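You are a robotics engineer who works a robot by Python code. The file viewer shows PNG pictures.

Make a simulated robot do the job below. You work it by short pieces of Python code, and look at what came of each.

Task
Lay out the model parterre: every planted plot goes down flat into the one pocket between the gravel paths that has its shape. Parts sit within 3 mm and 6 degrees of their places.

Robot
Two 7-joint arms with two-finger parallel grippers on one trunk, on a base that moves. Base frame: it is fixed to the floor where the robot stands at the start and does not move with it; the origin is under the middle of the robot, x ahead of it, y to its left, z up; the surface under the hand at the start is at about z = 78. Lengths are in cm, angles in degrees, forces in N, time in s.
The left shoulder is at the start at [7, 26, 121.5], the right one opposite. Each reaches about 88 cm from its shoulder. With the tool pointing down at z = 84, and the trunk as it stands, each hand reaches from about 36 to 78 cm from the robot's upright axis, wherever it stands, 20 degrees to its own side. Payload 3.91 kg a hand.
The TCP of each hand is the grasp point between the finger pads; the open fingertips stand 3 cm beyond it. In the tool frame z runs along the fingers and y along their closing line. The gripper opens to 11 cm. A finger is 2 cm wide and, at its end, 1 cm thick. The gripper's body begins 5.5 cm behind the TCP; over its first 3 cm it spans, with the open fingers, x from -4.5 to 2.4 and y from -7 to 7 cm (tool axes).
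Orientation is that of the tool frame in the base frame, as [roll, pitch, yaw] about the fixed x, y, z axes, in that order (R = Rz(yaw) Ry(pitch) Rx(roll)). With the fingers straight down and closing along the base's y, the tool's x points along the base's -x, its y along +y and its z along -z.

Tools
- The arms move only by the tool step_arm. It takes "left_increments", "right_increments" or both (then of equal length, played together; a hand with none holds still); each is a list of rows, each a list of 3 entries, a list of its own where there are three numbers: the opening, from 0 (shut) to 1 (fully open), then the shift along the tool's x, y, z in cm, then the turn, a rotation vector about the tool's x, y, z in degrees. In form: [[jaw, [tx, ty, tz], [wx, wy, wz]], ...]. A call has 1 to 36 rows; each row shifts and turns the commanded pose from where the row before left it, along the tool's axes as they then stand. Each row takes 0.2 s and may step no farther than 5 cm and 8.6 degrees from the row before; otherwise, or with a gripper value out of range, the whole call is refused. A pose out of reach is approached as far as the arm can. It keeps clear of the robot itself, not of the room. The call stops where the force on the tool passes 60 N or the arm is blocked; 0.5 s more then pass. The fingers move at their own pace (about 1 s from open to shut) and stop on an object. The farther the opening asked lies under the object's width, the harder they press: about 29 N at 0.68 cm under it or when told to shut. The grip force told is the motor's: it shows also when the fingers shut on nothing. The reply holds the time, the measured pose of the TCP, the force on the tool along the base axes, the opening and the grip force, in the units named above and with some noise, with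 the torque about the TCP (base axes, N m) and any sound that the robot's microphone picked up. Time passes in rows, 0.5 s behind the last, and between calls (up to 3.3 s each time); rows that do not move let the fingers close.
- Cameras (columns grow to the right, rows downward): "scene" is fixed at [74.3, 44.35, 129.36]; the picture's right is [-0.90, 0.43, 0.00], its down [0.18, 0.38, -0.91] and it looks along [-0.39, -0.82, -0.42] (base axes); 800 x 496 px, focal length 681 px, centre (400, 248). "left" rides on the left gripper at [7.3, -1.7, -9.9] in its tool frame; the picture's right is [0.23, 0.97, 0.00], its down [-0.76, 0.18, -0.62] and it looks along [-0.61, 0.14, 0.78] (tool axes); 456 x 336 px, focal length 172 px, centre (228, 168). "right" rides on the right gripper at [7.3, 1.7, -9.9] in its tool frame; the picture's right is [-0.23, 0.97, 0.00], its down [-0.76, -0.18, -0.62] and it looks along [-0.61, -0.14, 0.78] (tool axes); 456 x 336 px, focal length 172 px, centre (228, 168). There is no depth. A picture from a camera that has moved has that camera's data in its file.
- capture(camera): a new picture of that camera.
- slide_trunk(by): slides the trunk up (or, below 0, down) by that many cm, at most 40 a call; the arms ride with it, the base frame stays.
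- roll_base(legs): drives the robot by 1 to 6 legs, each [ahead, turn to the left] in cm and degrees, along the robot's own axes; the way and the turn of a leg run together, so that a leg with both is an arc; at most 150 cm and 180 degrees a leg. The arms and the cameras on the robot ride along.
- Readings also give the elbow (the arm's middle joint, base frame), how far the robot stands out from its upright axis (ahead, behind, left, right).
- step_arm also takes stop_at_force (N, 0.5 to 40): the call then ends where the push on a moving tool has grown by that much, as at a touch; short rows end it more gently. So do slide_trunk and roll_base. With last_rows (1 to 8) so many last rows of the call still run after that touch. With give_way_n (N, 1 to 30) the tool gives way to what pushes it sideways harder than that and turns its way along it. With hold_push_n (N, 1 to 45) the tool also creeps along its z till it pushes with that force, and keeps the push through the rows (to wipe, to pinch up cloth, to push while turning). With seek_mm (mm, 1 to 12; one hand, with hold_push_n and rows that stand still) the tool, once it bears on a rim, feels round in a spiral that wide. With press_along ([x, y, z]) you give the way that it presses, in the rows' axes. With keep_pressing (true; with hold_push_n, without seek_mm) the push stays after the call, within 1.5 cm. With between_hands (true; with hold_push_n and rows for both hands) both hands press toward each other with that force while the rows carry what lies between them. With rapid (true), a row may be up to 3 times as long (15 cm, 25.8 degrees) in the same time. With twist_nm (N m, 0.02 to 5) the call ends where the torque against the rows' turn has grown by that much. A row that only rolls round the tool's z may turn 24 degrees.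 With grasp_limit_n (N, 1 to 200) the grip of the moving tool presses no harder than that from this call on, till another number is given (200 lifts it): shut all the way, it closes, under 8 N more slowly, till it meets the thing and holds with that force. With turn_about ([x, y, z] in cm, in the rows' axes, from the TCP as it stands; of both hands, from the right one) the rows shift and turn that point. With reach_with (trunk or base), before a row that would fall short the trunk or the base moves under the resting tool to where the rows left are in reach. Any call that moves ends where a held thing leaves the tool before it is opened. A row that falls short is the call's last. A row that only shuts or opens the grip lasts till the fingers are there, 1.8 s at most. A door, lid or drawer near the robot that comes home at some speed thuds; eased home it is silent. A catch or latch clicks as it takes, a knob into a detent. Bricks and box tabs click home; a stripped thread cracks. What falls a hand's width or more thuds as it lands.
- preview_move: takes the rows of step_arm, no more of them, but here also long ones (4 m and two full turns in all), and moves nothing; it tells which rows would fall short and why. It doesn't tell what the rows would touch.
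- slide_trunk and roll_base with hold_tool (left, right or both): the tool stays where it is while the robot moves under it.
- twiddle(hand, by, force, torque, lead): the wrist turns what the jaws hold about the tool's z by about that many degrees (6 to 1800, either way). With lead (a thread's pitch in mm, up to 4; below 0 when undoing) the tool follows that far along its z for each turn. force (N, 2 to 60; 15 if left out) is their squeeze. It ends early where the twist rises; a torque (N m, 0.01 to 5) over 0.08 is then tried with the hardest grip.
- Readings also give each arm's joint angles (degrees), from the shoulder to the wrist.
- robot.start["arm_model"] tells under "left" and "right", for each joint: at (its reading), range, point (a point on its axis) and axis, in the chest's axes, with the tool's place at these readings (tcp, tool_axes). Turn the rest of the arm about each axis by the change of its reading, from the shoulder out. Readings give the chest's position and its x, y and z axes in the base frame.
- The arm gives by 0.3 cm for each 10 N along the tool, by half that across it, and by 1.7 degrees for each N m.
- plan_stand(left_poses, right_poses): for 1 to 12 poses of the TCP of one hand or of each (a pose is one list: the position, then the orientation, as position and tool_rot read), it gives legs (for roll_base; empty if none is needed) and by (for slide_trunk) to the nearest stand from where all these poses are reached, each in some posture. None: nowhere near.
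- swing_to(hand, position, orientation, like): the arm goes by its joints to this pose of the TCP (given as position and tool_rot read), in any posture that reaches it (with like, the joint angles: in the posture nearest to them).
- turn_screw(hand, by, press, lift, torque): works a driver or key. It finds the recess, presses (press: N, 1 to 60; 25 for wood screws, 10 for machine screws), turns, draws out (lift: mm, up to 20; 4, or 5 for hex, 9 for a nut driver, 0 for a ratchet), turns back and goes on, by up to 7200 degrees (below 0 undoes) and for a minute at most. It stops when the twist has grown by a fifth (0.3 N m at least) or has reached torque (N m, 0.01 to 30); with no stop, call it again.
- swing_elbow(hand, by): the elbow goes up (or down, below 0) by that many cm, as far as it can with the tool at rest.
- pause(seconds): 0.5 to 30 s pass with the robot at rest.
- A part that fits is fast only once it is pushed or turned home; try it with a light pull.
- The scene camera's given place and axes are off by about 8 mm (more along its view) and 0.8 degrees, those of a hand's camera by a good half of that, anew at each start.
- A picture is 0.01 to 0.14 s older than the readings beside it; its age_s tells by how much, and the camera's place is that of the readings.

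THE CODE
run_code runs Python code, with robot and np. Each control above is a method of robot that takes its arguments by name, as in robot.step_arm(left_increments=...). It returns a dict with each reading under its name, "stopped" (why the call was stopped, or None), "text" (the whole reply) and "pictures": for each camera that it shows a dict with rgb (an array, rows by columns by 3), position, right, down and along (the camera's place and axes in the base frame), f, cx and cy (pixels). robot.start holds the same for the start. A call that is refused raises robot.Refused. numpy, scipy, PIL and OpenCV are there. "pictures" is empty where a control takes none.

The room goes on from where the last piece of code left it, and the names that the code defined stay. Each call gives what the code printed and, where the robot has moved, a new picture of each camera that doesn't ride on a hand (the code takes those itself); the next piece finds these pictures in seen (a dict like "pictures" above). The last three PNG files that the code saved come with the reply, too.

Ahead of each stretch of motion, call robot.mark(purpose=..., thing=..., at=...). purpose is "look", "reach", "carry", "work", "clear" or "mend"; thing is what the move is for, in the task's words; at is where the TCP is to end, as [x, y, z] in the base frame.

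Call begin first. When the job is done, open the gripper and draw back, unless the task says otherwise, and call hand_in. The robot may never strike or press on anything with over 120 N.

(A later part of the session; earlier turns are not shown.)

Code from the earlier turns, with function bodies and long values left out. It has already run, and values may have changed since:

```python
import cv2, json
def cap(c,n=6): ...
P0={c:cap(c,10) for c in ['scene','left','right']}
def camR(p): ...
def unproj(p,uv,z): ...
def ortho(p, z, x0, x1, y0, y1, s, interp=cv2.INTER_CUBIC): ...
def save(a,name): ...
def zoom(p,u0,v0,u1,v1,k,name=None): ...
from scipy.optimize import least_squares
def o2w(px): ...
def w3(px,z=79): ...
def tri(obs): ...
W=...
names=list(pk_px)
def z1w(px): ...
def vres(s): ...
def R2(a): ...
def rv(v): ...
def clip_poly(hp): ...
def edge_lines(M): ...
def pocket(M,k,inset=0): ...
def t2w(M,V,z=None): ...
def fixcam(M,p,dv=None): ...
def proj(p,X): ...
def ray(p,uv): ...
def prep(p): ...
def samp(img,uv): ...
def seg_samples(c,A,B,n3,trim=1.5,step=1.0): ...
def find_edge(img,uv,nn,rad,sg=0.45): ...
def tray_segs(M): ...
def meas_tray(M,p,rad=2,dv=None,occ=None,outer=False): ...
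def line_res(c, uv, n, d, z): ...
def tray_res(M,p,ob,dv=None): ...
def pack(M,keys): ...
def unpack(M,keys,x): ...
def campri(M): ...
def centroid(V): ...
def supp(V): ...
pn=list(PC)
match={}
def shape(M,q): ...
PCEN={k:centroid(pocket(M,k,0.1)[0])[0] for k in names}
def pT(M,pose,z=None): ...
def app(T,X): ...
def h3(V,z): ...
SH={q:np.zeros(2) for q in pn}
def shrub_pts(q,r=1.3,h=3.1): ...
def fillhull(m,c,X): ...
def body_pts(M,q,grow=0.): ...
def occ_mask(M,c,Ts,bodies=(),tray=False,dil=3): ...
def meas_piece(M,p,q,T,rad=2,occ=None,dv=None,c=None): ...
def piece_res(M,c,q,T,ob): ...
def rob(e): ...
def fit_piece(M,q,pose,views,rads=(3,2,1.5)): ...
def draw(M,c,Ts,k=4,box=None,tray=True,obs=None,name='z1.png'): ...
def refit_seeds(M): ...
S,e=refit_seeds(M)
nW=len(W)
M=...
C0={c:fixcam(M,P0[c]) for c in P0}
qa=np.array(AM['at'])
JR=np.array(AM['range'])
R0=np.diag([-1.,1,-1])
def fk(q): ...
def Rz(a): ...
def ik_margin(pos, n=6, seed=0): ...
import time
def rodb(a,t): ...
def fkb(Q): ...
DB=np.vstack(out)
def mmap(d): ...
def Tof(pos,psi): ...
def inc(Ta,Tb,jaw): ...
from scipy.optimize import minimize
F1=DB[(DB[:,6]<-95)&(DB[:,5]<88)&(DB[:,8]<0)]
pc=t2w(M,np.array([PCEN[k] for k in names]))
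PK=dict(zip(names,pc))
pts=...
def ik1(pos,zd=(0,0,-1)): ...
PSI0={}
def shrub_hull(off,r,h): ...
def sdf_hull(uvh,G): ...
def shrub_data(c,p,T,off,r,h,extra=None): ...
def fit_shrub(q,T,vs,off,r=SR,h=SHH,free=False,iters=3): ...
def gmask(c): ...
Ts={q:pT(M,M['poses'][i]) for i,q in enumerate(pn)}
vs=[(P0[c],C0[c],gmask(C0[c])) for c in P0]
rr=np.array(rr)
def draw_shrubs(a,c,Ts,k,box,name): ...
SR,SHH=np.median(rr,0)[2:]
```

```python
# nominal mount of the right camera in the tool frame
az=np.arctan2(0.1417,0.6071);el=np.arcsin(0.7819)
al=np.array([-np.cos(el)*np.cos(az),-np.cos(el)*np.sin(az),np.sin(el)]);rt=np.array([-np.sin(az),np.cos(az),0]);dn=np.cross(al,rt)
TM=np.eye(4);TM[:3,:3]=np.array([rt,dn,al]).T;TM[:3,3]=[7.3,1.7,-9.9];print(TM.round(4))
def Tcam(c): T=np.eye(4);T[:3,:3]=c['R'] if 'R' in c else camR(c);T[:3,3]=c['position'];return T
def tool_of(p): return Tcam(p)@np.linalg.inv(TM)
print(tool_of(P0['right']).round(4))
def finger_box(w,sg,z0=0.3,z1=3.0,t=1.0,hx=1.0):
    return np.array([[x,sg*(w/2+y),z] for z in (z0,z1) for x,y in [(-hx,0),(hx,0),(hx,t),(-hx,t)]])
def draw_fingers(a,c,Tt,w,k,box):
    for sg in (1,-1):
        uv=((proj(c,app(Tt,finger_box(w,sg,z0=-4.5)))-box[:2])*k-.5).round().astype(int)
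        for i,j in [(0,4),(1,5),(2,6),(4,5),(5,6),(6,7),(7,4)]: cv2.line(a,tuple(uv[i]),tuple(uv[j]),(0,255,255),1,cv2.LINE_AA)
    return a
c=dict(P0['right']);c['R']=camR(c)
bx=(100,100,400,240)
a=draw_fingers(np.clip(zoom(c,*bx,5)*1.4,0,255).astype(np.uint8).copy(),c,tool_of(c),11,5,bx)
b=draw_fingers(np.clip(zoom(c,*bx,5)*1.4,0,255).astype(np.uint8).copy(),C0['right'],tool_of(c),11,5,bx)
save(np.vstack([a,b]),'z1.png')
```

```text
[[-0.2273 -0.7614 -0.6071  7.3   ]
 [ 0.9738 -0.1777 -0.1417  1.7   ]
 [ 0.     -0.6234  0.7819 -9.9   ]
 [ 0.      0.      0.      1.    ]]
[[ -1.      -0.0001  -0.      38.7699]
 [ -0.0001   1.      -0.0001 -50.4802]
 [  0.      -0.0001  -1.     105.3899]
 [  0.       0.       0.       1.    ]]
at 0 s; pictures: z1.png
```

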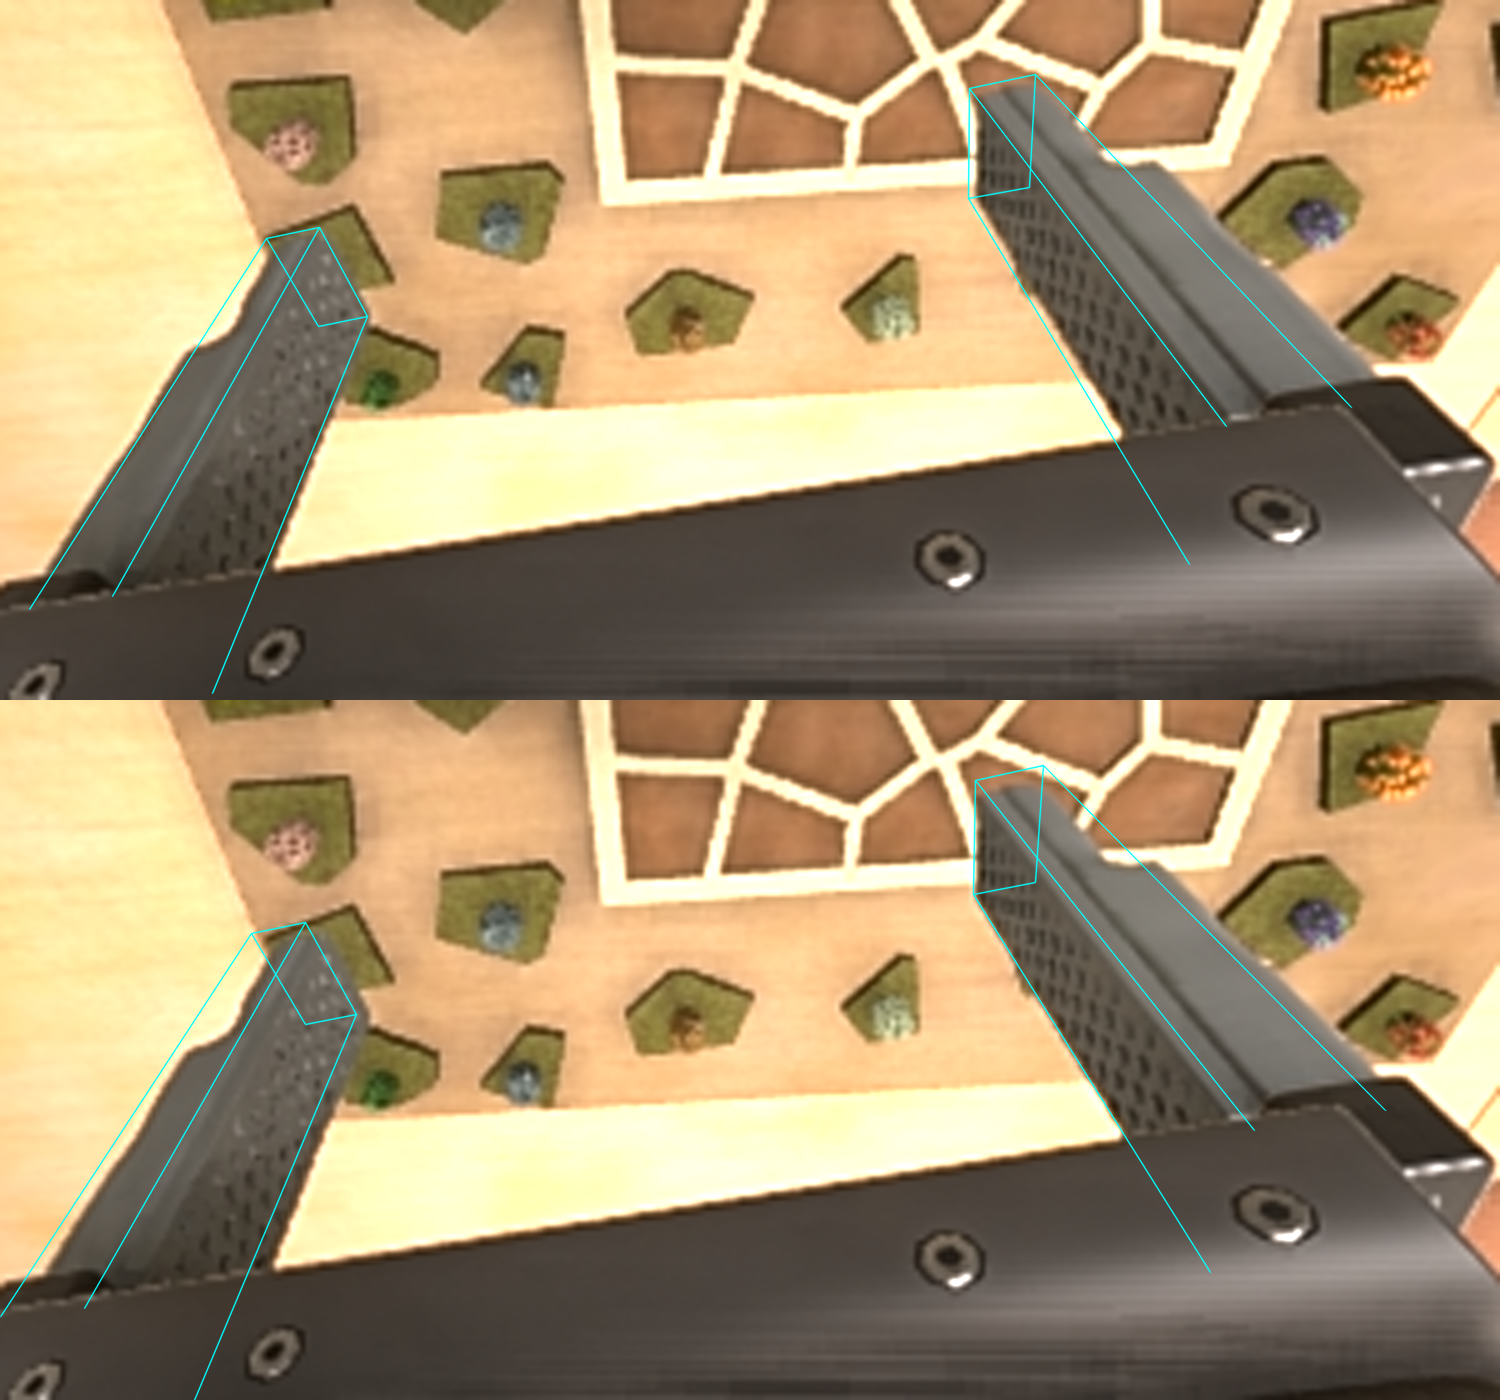

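```python
def wrap(a): return (a+180)%360-180
TURN={q:wrap(np.degrees(M['tray'][2]-M['poses'][i,2])) for i,q in enumerate(pn)}
def shrub_w(M,q): return app(pT(M,M['poses'][pn.index(q)]),np.r_[SH[q],0])
def goalT(M,q,z=None): return pT(M,np.r_[t2w(M,PCEN[match[q]])[:2],M['tray'][2]],z)
def shrub_g(M,q): return app(goalT(M,q),np.r_[SH[q],0])
def fclear(q,psi,w=3.3):
    c=shrub_g(M,q)[:2];best=9
    for o in pn:
        if o==q: continue
        d=np.abs((shrub_g(M,o)[:2]-c)@R2(np.radians(psi)));best=min(best,np.hypot(max(d[0]-1,0),max(d[1]-w/2-1,0))-0.95)
    return best
def grip_occ(c,Tt,w,dil=5):
    m=np.zeros(c['rgb'].shape[:2],np.uint8)
    for sg in (1,-1):
        fillhull(m,c,app(Tt,finger_box(w,sg,-1,3.0,1.05,1.02)));fillhull(m,c,app(Tt,finger_box(w,sg,-5,0.5,1.5,1.1)))
    uv=proj(c,app(Tt,np.array([[2.4,-8,-5.3],[2.4,8.,-5.3]])));H,Wd=m.shape;k=(uv[1,1]-uv[0,1])/(uv[1,0]-uv[0,0])
    cv2.fillPoly(m,[np.array([[0,uv[0,1]-k*uv[0,0]],[Wd,uv[0,1]+k*(Wd-uv[0,0])],[Wd,H],[0,H]]).astype(np.int32)],1)
    return cv2.dilate(m,np.ones((dil,dil),np.uint8))>0
def viscost(q,psi):
    i=pn.index(q);T=pT(M,M['poses'][i]);Tt=Tof(shrub_w(M,q)+[0,0,3.5],psi);Tc=Tt@TM
    c={'position':Tc[:3,3],'R':Tc[:3,:3],'f':171.6,'cx':228,'cy':168,'rgb':P0['right']['rgb']}
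    oc=grip_occ(c,Tt,1.8)|occ_mask(M,c,{q:T});V,tags,_=shape(M,q);n,_=edge_lines(M);J=[]
    for j in range(len(V)):
        A,B=V[j],V[(j+1)%len(V)];L=np.linalg.norm(B-A)
        if L<.5: continue
        X=A+(B-A)*(np.arange(.2,L-.2,.1)/L)[:,None];uv=proj(c,app(T,h3(X,0))).astype(int);X=X[~oc[uv[:,1],uv[:,0]]];nn=n[tags[j]]
        J+=[[nn[0],nn[1],x[0]*nn[1]-x[1]*nn[0]] for x in X]
    J=np.array(J);Cv=np.linalg.inv(J.T@J+1e-3*np.eye(3))
    return max(np.sqrt(np.trace((G:=np.array([[1,0,-v[1]],[0,1,v[0]]]))@Cv@G.T)) for v in V)
PS=np.arange(-60,340,10);PSI0['greenB']=86;PSI0['blueB']=92
UC={}
for q in pn:
    u=[];vc={p%360:viscost(q,p) for p in range(0,360,10)}
    for p in PS:
        e=p+TURN[q];c=0
        for dd in (abs(p-PSI0[q]),abs(e-PSI0[match[q]])): c+=max(0,dd-100)*.3+(1e4 if dd>140 else 0)
        fc=fclear(q,e);c+=max(0,0.9-fc)*80+(1e3 if fc<.45 else 0)
        c+=max(0,vc[p%360]-.4)*120
        if q=='greenB' and abs(p-140)>10:c+=1e4
        if q=='blueB' and abs(p-145)>15:c+=1e4
        u.append(c)
    UC[q]=np.array(u);print(q,round(min(vc.values()),2),round(max(vc.values()),2),round(min(fclear(q,p) for p in range(0,180,10)),2),round(max(fclear(q,p) for p in range(0,180,10)),2),round(min(u)))
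SW={q:shrub_w(M,q)[:2] for q in pn};SG={q:shrub_g(M,q)[:2] for q in pn}
def evalo(o,back=False):
    c=UC[o[0]]+np.abs(PS-100)*.1;bp=[]
    for a,b in zip(o[:-1],o[1:]):
        dy=np.abs(PS[None,:]-(PS[:,None]+TURN[a]));t=c[:,None]+dy*.5+np.maximum(dy-70,0)*.5+np.linalg.norm(SW[b]-SG[a])*3
        bp.append(t.argmin(0));c=t.min(0)+UC[b]
    if not back: return c.min()
    j=c.argmin();ys=[j]
    for b in bp[::-1]: j=b[j];ys.append(j)
    return [int(PS[j]) for j in ys[::-1]]
rs=np.random.RandomState(1);order=['pink']+[q for q in pn if q!='pink'];cur=evalo(order);best=(cur,order)
for it in range(25000):
    o=list(order);i,j=rs.randint(1,20,2)
    if rs.rand()<.5:o[i],o[j]=o[j],o[i]
    else:o.insert(j,o.pop(i))
    e=evalo(o)
    if e<cur or rs.rand()<np.exp((cur-e)/(15*(1-it/25000)+.1)):order,cur=o,e
    if cur<best[0]:best=(cur,order)
order=best[1];GY=dict(zip(order,evalo(order,True)))
for q in order: print(q,match[q],GY[q],round(GY[q]+TURN[q]),'clear',round(fclear(q,GY[q]+TURN[q]),2),'vis',round(viscost(q,GY[q]),2))
```

```text
brownA 0.33 0.79 0.74 2.33 15
ochre 0.42 1.49 0.43 1.61 7
limeA 0.43 1.9 0.4 1.78 8
pink 0.36 0.68 1.15 1.69 0
mauve 0.38 0.94 0.56 1.58 2
greenA 0.35 0.87 1.19 1.75 0
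blueA 0.34 0.72 1.29 2.13 9
greenB 0.39 0.88 0.9 2.07 50
blueB 0.37 1.29 0.61 1.75 48
brownB 0.33 0.68 0.61 1.73 0
sageA 0.41 1.48 0.43 1.52 20
limeB 0.38 0.97 0.42 2.24 0
purple 0.37 0.71 1.48 2.06 0
sageB 0.37 0.9 0.74 1.46 13
red 0.4 0.78 1.32 2.03 1
greenC 0.4 0.89 0.75 1.49 0
orange 0.51 1.1 0.42 1.37 17
white 0.37 0.91 0.75 1.49 0
brownC 0.35 1.12 0.4 1.58 0
yellow 0.35 1.01 0.9 2.07 2
pink B2 230 210 clear 1.36 vis 0.4
blueA B5 210 45 clear 1.34 vis 0.39
limeB C1 50 26 clear 1.7 vis 0.39
mauve C4 40 197 clear 0.89 vis 0.44
sageB C5 260 123 clear 1.42 vis 0.44
greenC A2 170 46 clear 1.41 vis 0.4
ochre C3 100 36 clear 1.49 vis 0.43
sageA B3 80 243 clear 1.13 vis 0.57
brownC D4 250 116 clear 1.67 vis 0.4
brownB C2 160 129 clear 1.74 vis 0.43
blueB D2 130 55 clear 0.77 vis 0.71
greenA D1 60 133 clear 1.36 vis 0.4
greenB B4 150 86 clear 0.92 vis 0.82
red A5 110 133 clear 1.67 vis 0.41
yellow A4 130 52 clear 1.02 vis 0.42
white A1 90 129 clear 1.54 vis 0.38
brownA D5 170 27 clear 1.34 vis 0.47
orange B1 60 142 clear 1.2 vis 0.54
limeA D3 140 137 clear 0.76 vis 0.43
purple A3 160 17 clear 1.88 vis 0.37
at 0 s; pictures: none, as the robot has not moved
```

```python
tgt=np.r_[SW['pink'],92.]
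m,q,ps=ik1(tgt-[0,0,121.5]);q[6]=ps-230;print(m,q.round(1));qlike=q.copy()
for t in np.linspace(0,1,11):
    p,R,P_,_=fk(qa+(q-qa)*t);print(round(t,1),(p+[0,0,121.5]).round(1),R[:,2].round(2),'elbow',(P_[3]+[0,0,121.5]).round(0))
```

```text
9.852100554008898 [ 122.8   78.3 -137.1  101.6  -74.1    3.2 -118.9]
0.0 [ 38.8 -50.4 105.4] [ 0.  0. -1.] elbow [ 17. -58. 140.]
0.1 [ 36.  -55.5 105.3] [ 0.04  0.   -1.  ] elbow [ 12. -60. 138.]
0.2 [ 33.2 -58.7 103.5] [ 0.08  0.03 -1.  ] elbow [  8. -61. 136.]
0.3 [ 31.2 -60.1 100.6] [ 0.09  0.08 -0.99] elbow [  5. -62. 132.]
0.4 [ 30.3 -60.   97.2] [ 0.1   0.14 -0.99] elbow [  4. -63. 129.]
0.5 [ 30.6 -58.9  93.9] [ 0.1   0.19 -0.98] elbow [  5. -64. 125.]
0.6 [ 31.7 -57.3  91.3] [ 0.08  0.22 -0.97] elbow [  7. -64. 122.]
0.7 [ 33.5 -55.9  89.7] [ 0.05  0.22 -0.97] elbow [  9. -64. 121.]
0.8 [ 35.4 -55.3  89.3] [ 0.03  0.19 -0.98] elbow [ 12. -64. 121.]
0.9 [ 37.2 -56.   90. ] [ 0.01  0.11 -0.99] elbow [ 15. -63. 122.]
1.0 [ 38.6 -58.2  92. ] [ 0. -0. -1.] elbow [ 16. -63. 125.]
at 0 s; pictures: none, as the robot has not moved
```

```python
robot.mark(purpose='reach',thing='planted plot with the pink shrub',at=[*map(float,SW['pink']),83.0])
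r=robot.swing_to(hand='right',position=[float(v) for v in tgt],orientation=[180,0,50],like=[float(v) for v in qlike])
print(r['text'])
p=cap('right',6);p['w']=r['right_width'];VIEWS=[p];print(tool_of(p).round(3))
Ts={q:pT(M,M['poses'][i]) for i,q in enumerate(pn)}
draw(M,fixcam(M,p),Ts,3);
```

```text
time_s: 5.3
left_position: [31.7, -2.04, 112.88]
left_tool_rot: [-180.0, -0.1, 180.0]
left_wrist_force: [1.0, 0.1, -0.9]
left_torque: [-0.02, 0.01, -0.01]
left_width: 11.03
left_grasp_force: 0.1
left_joint angles: [133.2, -2.3, -96.0, 122.0, -58.1, 31.8, -138.8]
left_elbow: [34.64, 21.39, 147.37]
right_position: [38.61, -58.15, 91.89]
right_tool_rot: [179.9, 0.1, 49.9]
right_wrist_force: [-0.3, 0.1, 0.5]
right_torque: [0.0, -0.01, -0.01]
right_width: 10.99
right_grasp_force: 0.1
right_joint angles: [115.4, 79.5, -127.6, 101.3, -76.8, 1.7, -119.4]
right_elbow: [16.18, -62.86, 124.29]
trunk travel left (down, up): [-72.5, 21.5]
robot x, y, heading: [-0.14, 0.1, 0.1]
stands out: [47.3, 28.4, 32.3, 69.6]
chest position: [0.15, 0.05, 121.64]
chest axes: [[1.0, 0.0, -0.0002], [0.0, 1.0, 0.0002], [0.0002, -0.0002, 1.0]]
[[  0.644   0.765   0.     38.59 ]
 [  0.765  -0.644  -0.003 -58.296]
 [ -0.002   0.002  -1.     92.081]
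 [  0.      0.      0.      1.   ]]
at 5 s; pictures: scene, z1.png
```

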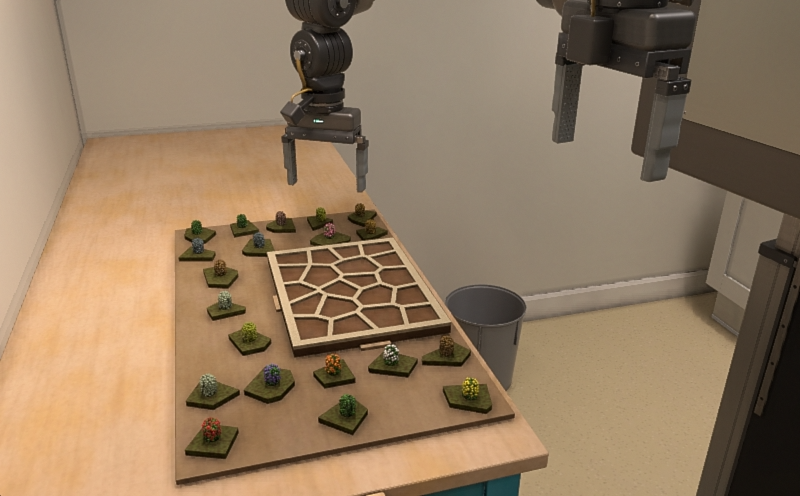

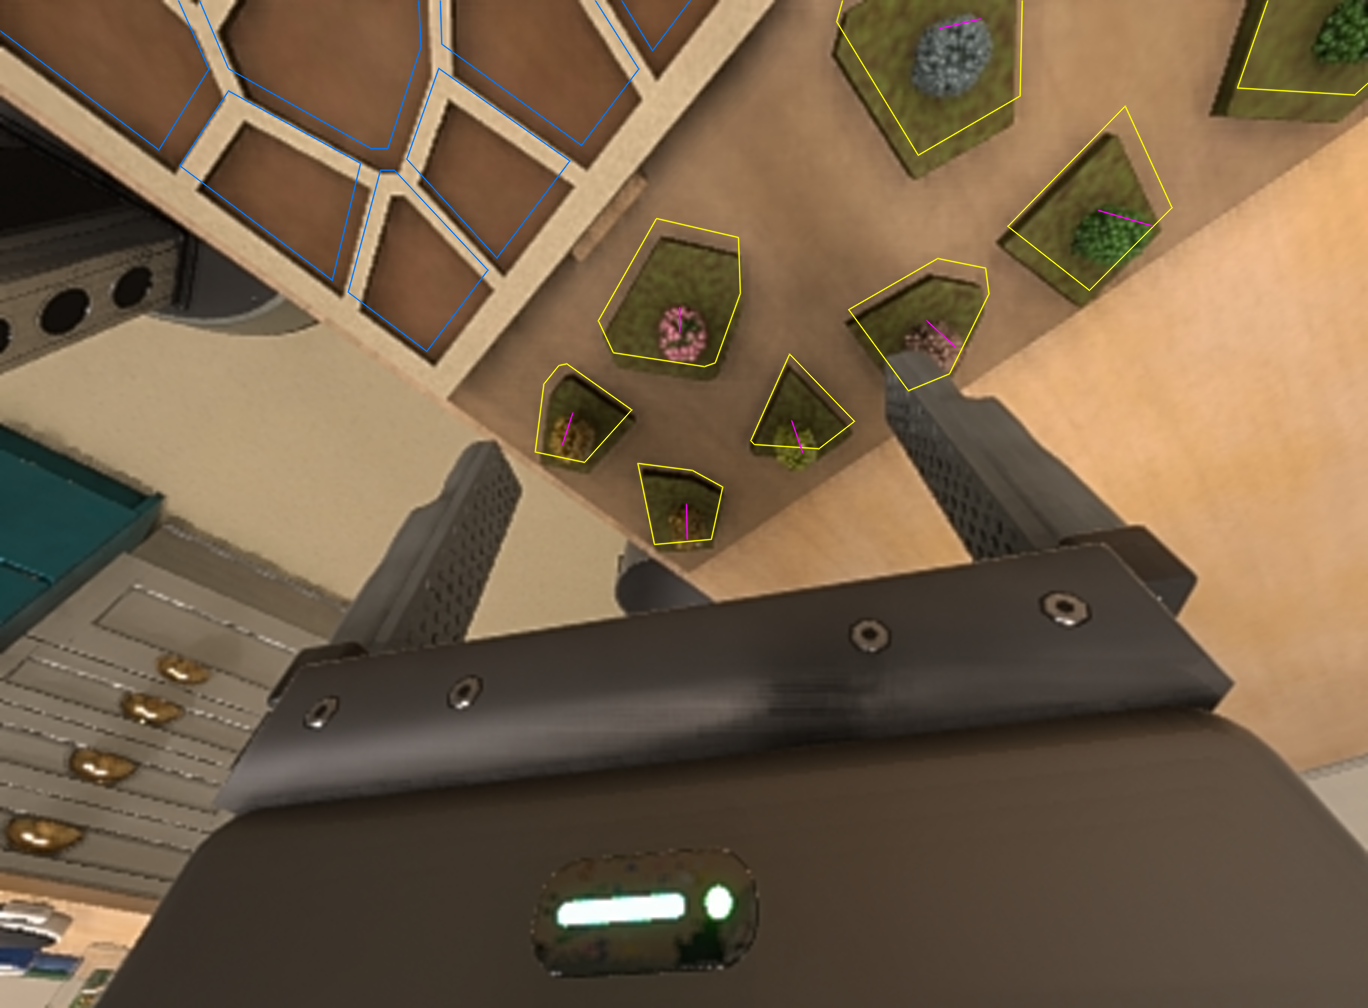

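```python
S,e=refit_seeds(M) if False else (S,None)
M['seeds']=np.array([S[k] for k in names]);IA=np.array([names.index(w[0]) for w in W]);IB=np.array([names.index(w[1]) for w in W])
def edge_lines(M):
    s=M['seeds'];n=s[IB]-s[IA];n=n/np.linalg.norm(n,axis=1)[:,None];d=(n*(s[IA]+s[IB])/2).sum(1)
    ha,hb,fr,w=M['dims']
    nr=np.array([[1,0],[-1,0],[0,1],[0,-1.]]);dr=np.array([ha,ha,hb,hb])
    return np.vstack([n,-n,nr,-nr]),np.r_[d-w/2,-d-w/2,dr,-(dr+fr)]
def prep(p):
    if 'gray' in p: return
    p['gray']=p['rgb'].astype(np.float32)@np.array([.3,.5,.2],np.float32)
    if p['cam']=='right':
        c=dict(p);c['R']=camR(p);p['grip']=grip_occ(c,tool_of(p),p.get('w',11),7)
    else: p['grip']=gmask(p)
for c in P0:
    P0[c].pop('gray');prep(P0[c])
def meas_fingers(M,p):
    prep(p);c=fixcam(M,p);Tt=tool_of(p);out=[];w=p['w']
    for sg in (1,-1):
        for kind,A,B,n in [(0,[-.7,sg*w/2,3],[.7,sg*w/2,3],[0,-sg,0]),(1,[-1,sg*w/2,2.6],[-1,sg*w/2,-1],[0,-sg,0])]:
            X,uv,nn=seg_samples(c,app(Tt,A),app(Tt,B),Tt[:3,:3]@np.array(n,float));s,g,ok=find_edge(p['rgb'][...,0],uv,nn,4);ok&=g>15
            out.append(np.c_[uv+s[:,None]*nn,np.full(len(s),sg),np.full(len(s),kind)][ok])
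    return np.vstack(out)
def finger_res(M,p,ob):
    c=fixcam(M,p);Tt=tool_of(p);w=p['w']/2+M['fg'][0];zt=3+M['fg'][1];xe=-1+M['fg'][2];r=np.zeros(len(ob))
    for sg in (1,-1):
        for kind,A,B in [(0,[-.7,sg*w,zt],[.7,sg*w,zt]),(1,[xe,sg*w,2.6],[xe,sg*w,-1])]:
            a,b=proj(c,app(Tt,np.array([A,B])));t=(b-a)/np.linalg.norm(b-a);k=(ob[:,2]==sg)&(ob[:,3]==kind);r[k]=(ob[k,:2]-a)@[-t[1],t[0]]
    return r
M['fg']=np.zeros(3);P0['right']['w']=11.0
p=VIEWS[0];prep(p)
# coarse alignment by a few clicked corners
c=fixcam(M,p)
mod=np.array([[428,350],[332,278],[497,257],[582,145],[229,92],[158,149],[655,219],[738,237],[1008,227],[918,155],[1238,88],[789,355]])/3
img=np.array([[438,358],[346,289],[505,274],[588,168],[250,120],[180,171],[661,238],[741,256],[1003,246],[917,179],[1228,114],[789,368]])/3
X=unproj(c,mod,np.array([M['tray'][3]]*6+[M['pz'][0]]*6))
o=least_squares(lambda dv:(proj(fixcam(M,p,dv),X)-img).ravel(),np.zeros(6));p['dv']=o.x;print(o.x,np.abs(o.fun).max())
for c in P0: P0[c]['dv']=np.zeros(6)
STATE={q:'board' for q in pn}
def world_Ts(M,st,held=None):
    Ts={}
    for i,q in enumerate(pn):
        if st[q]=='board':Ts[q]=pT(M,M['poses'][i])
        elif st[q]=='placed':Ts[q]=goalT(M,q,M['tray'][3]-DEPTH+M['pz'][1])
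    if held: Ts[held[0]]=held[1]
    return Ts
DEPTH=0.3
def measure_view(M,p,rad=1.5,dv=None):
    prep(p);dv=p['dv'] if dv is None else dv;c=fixcam(M,p,dv);st=p['state']
    held=(p['held'][0],Tcam(c)@p['held'][1]) if p.get('held') else None
    Ts=world_Ts(M,st,held);bod=[q for q in Ts if st[q]!='board']
    ob={'tray':meas_tray(M,p,rad,dv,occ_mask(M,c,Ts,bod),outer=True)}
    oc=occ_mask(M,c,Ts,bod,tray=True)
    for q in pn:
        if st[q]=='board' and q not in p.get('skip',()):
            o=meas_piece(M,p,q,Ts[q],rad,oc,c=c)
            if len(o)>5: ob[q]=o
    return ob
def view_res(M,p,ob,dv,split=False):
    c=fixcam(M,p,dv);r={'tray':tray_res(M,p,ob['tray'],dv)}
    for q in ob:
        if q!='tray': r[q]=piece_res(M,c,q,pT(M,M['poses'][pn.index(q)]),ob[q])+M['in_'+p['cam']][2]*np.where(ob[q][:,3]==2,1,-1)
    return r if split else np.concatenate(list(r.values()))
def meas_tray(M,p,rad=2,dv=None,occ=None,outer=False):
    prep(p);c=fixcam(M,p,dv);n,d=edge_lines(M);U=[np.zeros((0,2))];I=[np.zeros(0,int)]
    for A,B,tag in tray_segs(M):
        if tag>=2*nW+4 and not outer: continue
        n3=np.r_[R2(M['tray'][2])@n[tag],0];k=6 if tag>=2*nW+4 else 1
        for j in range(k):
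            r=seg_samples(c,t2w(M,A+(B-A)*j/k),t2w(M,A+(B-A)*(j+1)/k),n3)
            if r is None: continue
            X,uv,nn=r;s,g,ok=find_edge(p['gray'],uv,nn,rad)
            q=uv+s[:,None]*nn;qi=q.astype(int).clip(0,[p['gray'].shape[1]-1,p['gray'].shape[0]-1])
            ok&=(g>12)&~p['grip'][qi[:,1],qi[:,0]]
            if occ is not None: ok&=~occ[qi[:,1],qi[:,0]]
            U.append(q[ok]);I.append(np.full(ok.sum(),tag))
    return np.vstack(U),np.concatenate(I)
def fit_view(M,p,rads=(4,2.5,1.5),dv=None,pri=(.5,.02)):
    dv=np.zeros(6) if dv is None else dv
    for rad in rads:
        ob=measure_view(M,p,rad,dv);s=0.3*max(1,rad/1.5)
        dv=least_squares(lambda x:np.r_[rob(view_res(M,p,ob,x)/s),x/np.repeat(pri,3)],dv).x
    p['dv']=dv;p['ob']=ob;r=view_res(M,p,ob,dv);return len(r),1.48*np.median(np.abs(r))
for v in list(P0.values())+VIEWS: v['state']=dict(STATE)
print(fit_view(M,p,dv=p['dv'],pri=(5,.2)),p['dv'])
def BA(M,views,keys,iters=6,wt=0.5):
    # Gauss-Newton with robust weights; per-view pose noise as extra unknowns
    x=pack(M,keys);nx=len(x);dvs=np.array([v['dv'] for v in views]);M0=dict(M)
    def pri(m):
        r=[campri(m),m['fg']/[.03,.08,.05],(m['seeds']-M0['seeds']).ravel()/1,(m['poses']-M0['poses']).ravel()/2]+[m['in_'+c]/[.002,.0005,.15] for c in P0]
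        r+=[finger_res(m,v,o)*.5 for v,o in FOB]
        return np.concatenate(r)
    for it in range(iters):
        m=unpack(M,keys,x);ms=[unpack(M,keys,x+1e-5*np.eye(nx)[j]) for j in range(nx)];n=nx+6*len(views);H=np.zeros((n,n));g=np.zeros(n)
        r=pri(m);J=np.stack([(pri(mm)-r)/1e-5 for mm in ms],1);H[:nx,:nx]+=J.T@J;g[:nx]+=J.T@r
        i0=sum(M[k].size for k in keys[:keys.index('poses')]) if 'poses' in keys else None
        for vi,v in enumerate(views):
            ob=v['ob'];r=view_res(m,v,ob,dvs[vi]);J=np.zeros((len(r),nx+6));sl={};a=0
            for q in ob: L=len(ob[q][0]) if q=='tray' else len(ob[q]);sl[q]=slice(a,a+L);a+=L
            c=fixcam(m,v,dvs[vi]);off=0
            for k in keys:
                sz=M[k].size
                if k=='poses':
                    for d in range(3):
                        mm=dict(m);mm['poses']=m['poses']+1e-5*np.eye(3)[d];dr=(view_res(mm,v,ob,dvs[vi])-r)/1e-5
                        for q in ob:
                            if q!='tray':J[sl[q],off+3*pn.index(q)+d]=dr[sl[q]]
                elif k!='fg' and not((k.startswith('cam_') or k.startswith('in_')) and not k.endswith(v['cam'])):
                    for j in range(off,off+sz):J[:,j]=(view_res(ms[j],v,ob,dvs[vi])-r)/1e-5
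                off+=sz
            for d in range(6):J[:,nx+d]=(view_res(m,v,ob,dvs[vi]+1e-5*np.eye(6)[d])-r)/1e-5
            w=wt**2/(0.09+r*r);ix=np.r_[np.arange(nx),nx+6*vi+np.arange(6)];H[np.ix_(ix,ix)]+=J.T@(J*w[:,None]);g[ix]+=J.T@(w*r)
            s=np.repeat([.09,.0017],3) if v['cam']!='scene' else np.full(6,1e-4);H[ix[nx:],ix[nx:]]+=1/s**2;g[ix[nx:]]+=dvs[vi]/s**2
        dx=-np.linalg.solve(H+1e-6*np.eye(n),g);x=x+dx[:nx];dvs=dvs+dx[nx:].reshape(-1,6)
    for v,d in zip(views,dvs):v['dv']=d
    sd=np.sqrt(np.diag(np.linalg.inv(H)))[:nx]
    return unpack(M,keys,x),unpack(M,keys,sd)
FOB=[(v,meas_fingers(M,v)) for v in [P0['right'],p]]
KEYS=['tray','dims','seeds','cam_scene','cam_left','cam_right','in_scene','in_left','in_right','pz','fg','poses']
allv=list(P0.values())+VIEWS
for rep in range(2):
    for v in allv: v['ob']=measure_view(M,v)
    t0=time.time();M,SD=BA(M,allv,KEYS,4);print(time.time()-t0)
def report():
    for k in KEYS:
        if k not in('seeds','poses'):print(k,M[k].round(4),SD[k].round(4))
    for v in allv:
        r=view_res(M,v,v['ob'],v['dv']);print(v['cam'],len(r),(1.48*np.median(np.abs(r))).round(3),v['dv'][:3].round(2),np.degrees(v['dv'][3:]).round(2))
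report();print([finger_res(M,v,o).std() for v,o in FOB])
a=draw(M,fixcam(M,p,p['dv']),world_Ts(M,STATE),4,(0,0,400,220),name=None);save(draw_fingers(a,fixcam(M,p),tool_of(p),11,4,(0,0)),'z1.png')
```

```text
[ 0.90472721  0.60700634  0.11772733 -0.00359359  0.02027596  0.0031531 ] 1.1890239139509617
(1805, np.float64(0.1416182570769875)) [ 0.56162332  0.57980454 -0.00394678 -0.00162404  0.00112732  0.00155687]
12.40665864944458
9.801478147506714
tray [ 42.0535 -39.491   -0.1595  80.6685] [0.078  0.0785 0.0027 0.1701]
dims [ 9.4531 12.838   1.1227  0.6273] [0.0387 0.0522 0.0083 0.0072]
cam_scene [-0.5829 -0.2906  1.3629 -0.0106  0.0046 -0.008 ] [0.2897 0.1592 0.4291 0.0005 0.0025 0.0012]
cam_left [ 0.174  -0.0117 -0.7154 -0.0003 -0.0029  0.0045] [0.2079 0.167  0.1846 0.0022 0.0025 0.0026]
cam_right [-0.1885 -0.1107  0.0356 -0.003   0.0058  0.0021] [0.0382 0.0746 0.105  0.0015 0.0021 0.0023]
in_scene [ 0.0004  0.     -0.1084] [0.0017 0.0005 0.0204]
in_left [-0.0003 -0.0002 -0.0912] [0.0018 0.0005 0.0201]
in_right [ 0.0001 -0.0002 -0.064 ] [0.0013 0.0004 0.0232]
pz [79.5541  0.7173  0.0332] [0.1734 0.009  0.0034]
fg [0.0102 0.009  0.0271] [0.0264 0.0769 0.0437]
scene 3548 0.129 [ 0. -0.  0.] [ 0.  0. -0.]
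left 1681 0.132 [-0.02  0.01  0.02] [ 0.   -0.   -0.02]
right 2789 0.137 [-0.03 -0.06  0.  ] [-0.03  0.01 -0.02]
right 1826 0.101 [ 0.04  0.06 -0.02] [-0.02 -0.01  0.03]
[np.float64(0.8759861349267875), np.float64(0.5028128718828971)]
at 5 s; pictures: z1.png
```

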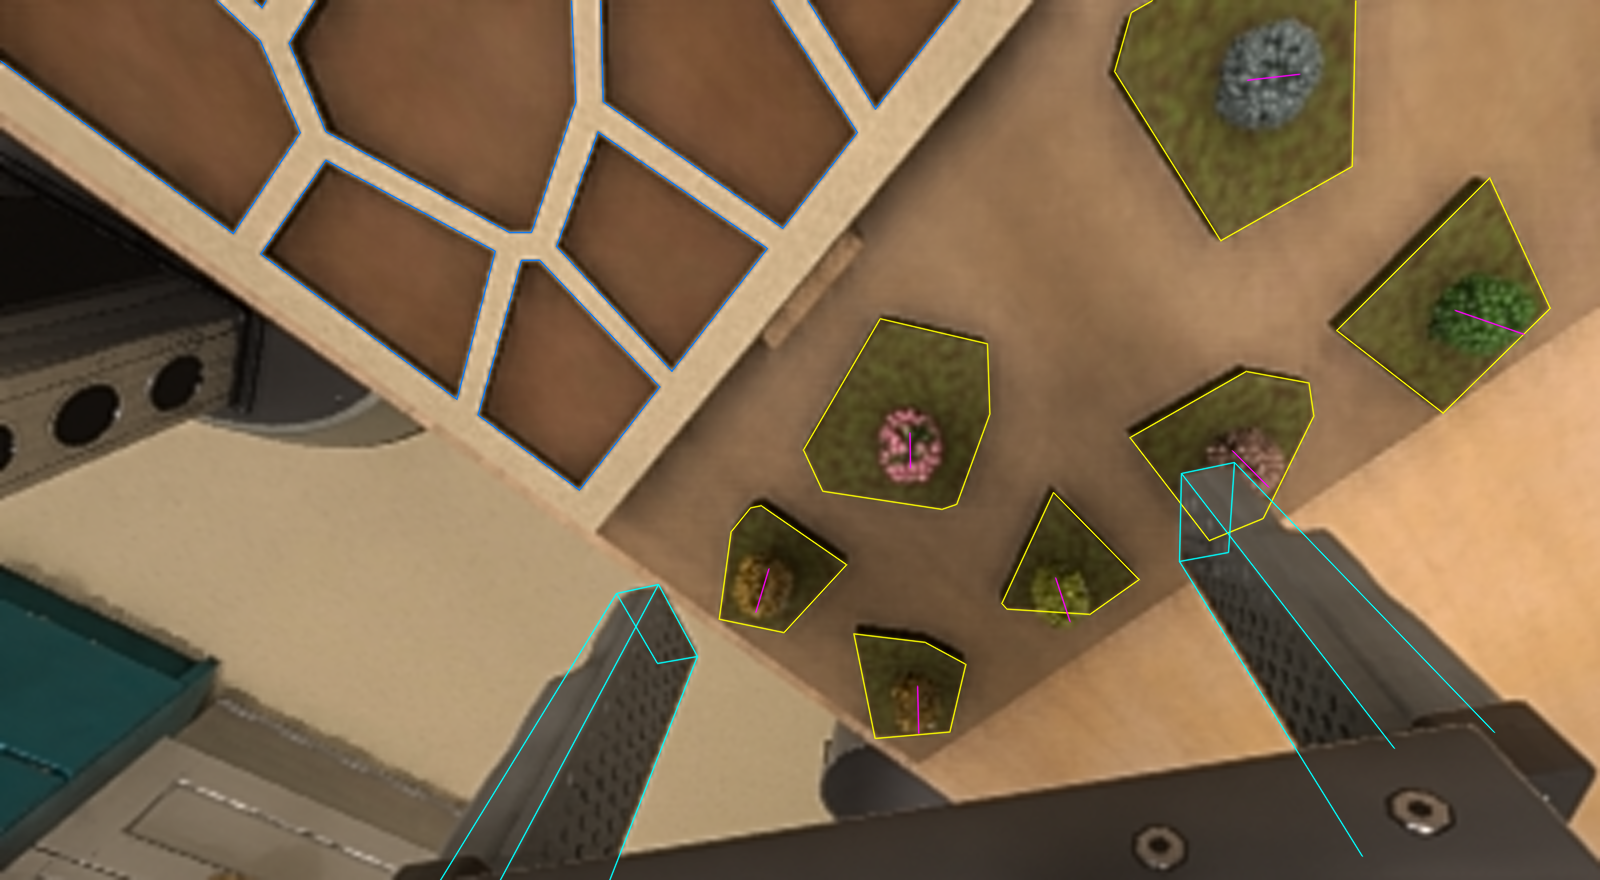

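```python
def refit_shrubs(qs,views):
    for q in qs:
        vs=[]
        for v in views:
            if v['state'][q]!='board': continue
            vs.append((v,fixcam(M,v,v['dv']),v['grip']))
        x,k=fit_shrub(q,pT(M,M['poses'][pn.index(q)]),vs,SH[q],iters=2);print(q,SH[q].round(2),'->',x[:2].round(2),k);SH[q]=x[:2]
refit_shrubs(['pink','blueA','greenA','limeA','ochre','brownA'],allv)
def sstep(t,T,Ta):
    # 0..1 in time T with sine-blended start and end of Ta
    t=np.clip(t,0,T);Ta=min(Ta,T/2);v=1/(T-Ta)
    f=lambda s:v*(s/2-Ta/(2*np.pi)*np.sin(np.pi*s/Ta))
    return np.where(t<Ta,f(t),np.where(t>T-Ta,1-f(T-t),v*(t-Ta/2)))
def Tpose(s):
    # s = fingertip-centre x,y,z, yaw, lean about the closing axis
    T=np.eye(4);T[:3,:3]=Rz(s[3])@R0@rv([0,np.radians(s[4]),0]);T[:3,3]=np.array(s[:3])-3*T[:3,2];return T
def rows_of(T0,Tl,jaws):
    rows=[];
    for T,j in zip(Tl,jaws): rows.append(inc(T0,T,j));T0=T
    return rows
def brief(r):
    print('t',r['time_s'],'stopped',r['stopped'],'pos',r['right_position'],r['right_tool_rot'],'F',r['right_wrist_force'],'Tq',r['right_torque'],'w',r['right_width'],'grip',r['right_grasp_force'],'q',r['right_joint angles'],'trunk',r['trunk travel left (down, up)'][1])
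    ex=[l for l in r['text'].split('\n') if not l.startswith(('time_s','left_','right_','trunk','robot x','stands','chest'))]
    if ex: print('  ',ex)
GH=0.55;JO=3.4/11
Scur=np.r_[tgt[:2],tgt[2]-3,230,0];Tcmd=Tpose(Scur)
q='pink';Sg=np.r_[shrub_w(M,q)+[0,0,GH],230,0];print(Scur,Sg)
n=9;t=np.arange(1,n+1);Sl=Scur+(Sg-Scur)*sstep(t,5,2.5)[:,None];Sl[:,2]=Scur[2]+(Sg[2]-Scur[2])*sstep(t,n,4.5)
rows=rows_of(Tcmd,[Tpose(s) for s in Sl],[JO]*n)+[[0.0,[0,0,0],[0,0,0]]]
robot.mark(purpose='reach',thing='planted plot with the pink shrub',at=Tpose(Sg)[:3,3].tolist())
r=robot.step_arm(right_increments=rows,grasp_limit_n=15);brief(r);Scur=Sg;Tcmd=Tpose(Sg);print(r['pictures'].keys())
p=cap('right',8);p['w']=r['right_width'];print(tool_of(p).round(3))
draw(M,fixcam(M,p),world_Ts(M,STATE),4,(40,0,420,240));
```

```text
pink [-0.08 -0.26] -> [-0.09 -0.25] 3
blueA [ 0.06 -0.17] -> [ 0.1 -0.2] 3
greenA [0.08 0.07] -> [-0.16  0.09] 2
limeA [-0.45  0.06] -> [-0.48  0.18] 3
ochre [ 0.33 -0.01] -> [0.41 0.02] 3
brownA [-0.37 -0.15] -> [-0.26 -0.26] 3
[ 38.63147372 -58.21131116  89.         230.           0.        ] [ 38.28129977 -58.38663791  80.10408001 230.           0.        ]
t 11.7 stopped None pos [38.3, -58.32, 83.03] [-179.9, 0.1, 50.1] F [0.7, 1.1, 1.1] Tq [0.01, -0.01, -0.01] w 1.57 grip 14.0 q [96.0, 77.1, -124.0, 96.2, -62.0, -1.5, -121.6] trunk 21.5
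   ["right joints allow a turn about the tool's z of: [290.0, -50.0]"]
dict_keys([])
[[  0.643   0.766  -0.002  38.292]
 [  0.766  -0.643   0.003 -58.248]
 [  0.001  -0.004  -1.     83.   ]
 [  0.      0.      0.      1.   ]]
at 12 s; pictures: scene, z1.png
```

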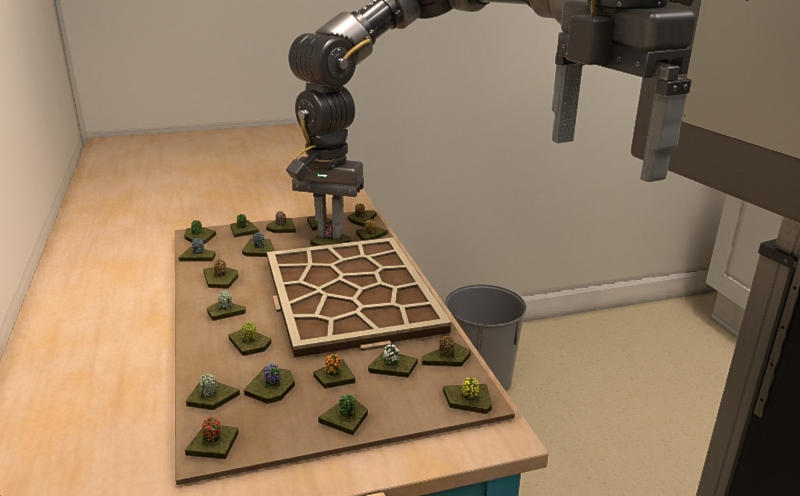

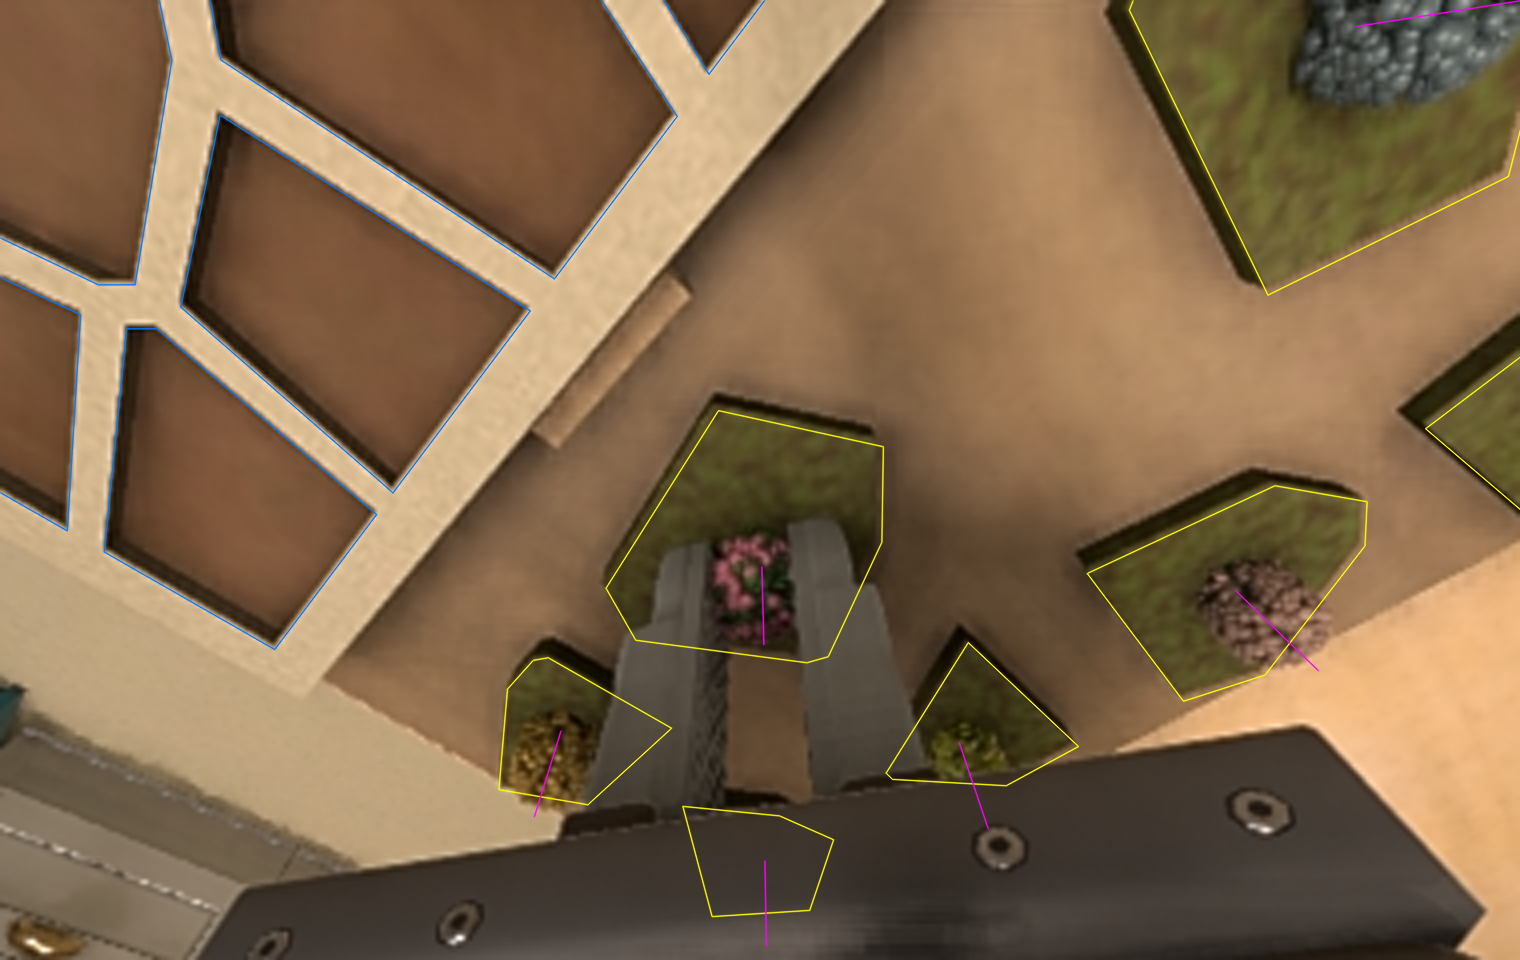

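```python
p['state']=dict(STATE);p['skip']=('pink',);print(fit_view(M,p),p['dv'].round(4));VIEWS.append(p)
allv=list(P0.values())+VIEWS
for v in allv: v['ob']=measure_view(M,v)
M,SD=BA(M,allv,KEYS,3);report()
def dT(x): T=np.eye(4);T[:3,:3]=rv(x[3:]);T[:3,3]=x[:3];return T
def pres(M,p,c,q,T,ob): return piece_res(M,c,q,T,ob)+M['in_'+p['cam']][2]*np.where(ob[:,3]==2,1,-1)
def fit_held(M,p,q,T0,pri=(.3,.3,.005,.001,.001,.1),rads=(5,3,1.5,1.25),c=None):
    c=c or fixcam(M,p,p['dv']);x=np.zeros(6);pri=np.array(pri)
    for rad in rads:
        T=T0@dT(x);ob=meas_piece(M,p,q,T,rad,occ_mask(M,c,{q:T}),c=c);s=.3*max(1,rad/1.5)
        o=least_squares(lambda x:np.r_[.5*rob(pres(M,p,c,q,T0@dT(x),ob)/s),x/pri],x,x_scale=[.1,.1,.1,.02,.02,.02]);x=o.x
    T=T0@dT(x);r=pres(M,p,c,q,T,ob);sd=np.sqrt(np.diag(np.linalg.inv(o.jac.T@o.jac)))
    return T,x,ob,r,sd
def fx(x): return np.r_[x[:3],np.degrees(x[3:])].round(3)
T0=pT(M,M['poses'][pn.index(q)])
for pri in [(.3,.3,.005,.001,.001,.1),(.3,.3,.2,.1,.1,.1)]:
    T,x,ob,r,sd=fit_held(M,p,q,T0,pri);print(fx(x),fx(sd),len(r),r.std().round(2))
    print({(int(t),int(k)):(int(((ob[:,2]==t)&(ob[:,3]==k)).sum()),round(float(np.median(r[(ob[:,2]==t)&(ob[:,3]==k)])),2)) for t,k in set(map(tuple,ob[:,2:]))})
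T,x,ob,r,sd=fit_held(M,p,q,T0);c=fixcam(M,p,p['dv']);HELD=np.linalg.inv(Tcam(c))@T
print('in tool',(np.linalg.inv(Tcam(c)@np.linalg.inv(TM@dT(M['cam_right'])))@T@np.r_[SH[q],0,1]).round(3))
draw(M,c,{q:T},8,(60,20,280,190),obs=ob);
# pocket depth: wall foot against floor
def depth_est(p):
    c=fixcam(M,p,p['dv']);n,d=edge_lines(M);out=[]
    for A,B,tag in tray_segs(M)[:-4]:
        n3=np.r_[R2(M['tray'][2])@n[tag],0];mid=t2w(M,(A+B)/2);dv=mid-c['position']
        if dv@n3/abs(dv[2])<.6 or np.linalg.norm(B-A)<2: continue
        z=M['tray'][3]-.3;r=seg_samples(c,t2w(M,A,z),t2w(M,B,z),-n3,trim=6)
        if r is None: continue
        X,uv,nn=r;s,g,ok=find_edge(p['rgb'][...,0],uv,nn,2.5)
        if ok.sum()<8: continue
        D_=ray(c,(uv+s[:,None]*nn)[ok]);t=(dv@n3)/(D_@n3);out.append(round(float(M['tray'][3]-np.median(c['position'][2]+t*D_[:,2])),3))
    return out
print(depth_est(p),depth_est(VIEWS[0]))
```

```text
(1926, np.float64(0.12354920979501813)) [-0.01   -0.0225  0.0766 -0.0027  0.0004 -0.0006]
tray [ 42.0571 -39.4692  -0.1596  80.6133] [0.0693 0.0712 0.0027 0.1456]
dims [ 9.4657 12.8568  1.1172  0.6205] [0.0327 0.0443 0.0056 0.0042]
cam_scene [-0.5658 -0.232   1.2764 -0.0106  0.0046 -0.0079] [0.2878 0.1394 0.3841 0.0004 0.0025 0.0012]
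cam_left [ 0.2354 -0.0173 -0.6992 -0.0003 -0.0031  0.0045] [0.1885 0.1663 0.1824 0.0022 0.0025 0.0026]
cam_right [-0.1921 -0.1135  0.0363 -0.0035  0.0062  0.0026] [0.0364 0.0735 0.1022 0.0013 0.0019 0.0022]
in_scene [ 0.0003  0.     -0.1224] [0.0016 0.0005 0.0155]
in_left [-0.0004 -0.0002 -0.1044] [0.0018 0.0005 0.0173]
in_right [-0.0001 -0.0001 -0.0812] [0.0011 0.0004 0.0171]
pz [79.5002  0.7221  0.0372] [0.1479 0.0066 0.0027]
fg [0.0104 0.0076 0.025 ] [0.0259 0.0769 0.0427]
scene 3550 0.13 [ 0. -0.  0.] [ 0.  0. -0.]
left 1683 0.131 [-0.02  0.02  0.02] [ 0.   -0.   -0.02]
right 2799 0.135 [-0.03 -0.05 -0.01] [-0.06  0.04 -0.01]
right 1833 0.11 [ 0.05  0.07 -0.05] [ 0.01 -0.01  0.05]
right 1927 0.1 [-0.01 -0.03  0.04] [-0.09 -0.   -0.03]
[ 0.022  0.109  0.     0.001 -0.001  0.051] [0.006 0.007 0.005 0.057 0.057 0.254] 137 0.13
{(18, 1): (37, -0.06), (54, 0): (1, 0.68), (13, 1): (48, 0.02), (17, 0): (8, 0.07), (48, 0): (4, -0.11), (18, 2): (39, 0.01)}
[ 0.024  0.103 -0.003  0.744  0.018 -0.054] [0.021 0.018 0.077 1.595 0.761 0.375] 136 0.13
{(18, 1): (37, -0.05), (54, 0): (1, 0.69), (13, 1): (48, 0.02), (17, 0): (8, 0.04), (48, 0): (3, -0.24), (18, 2): (39, 0.02)}
in tool [ 0.014 -0.002  3.548  1.   ]
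[0.477, 0.474, 0.468] [0.484, 0.457, 0.439]
at 12 s; pictures: z1.png
```

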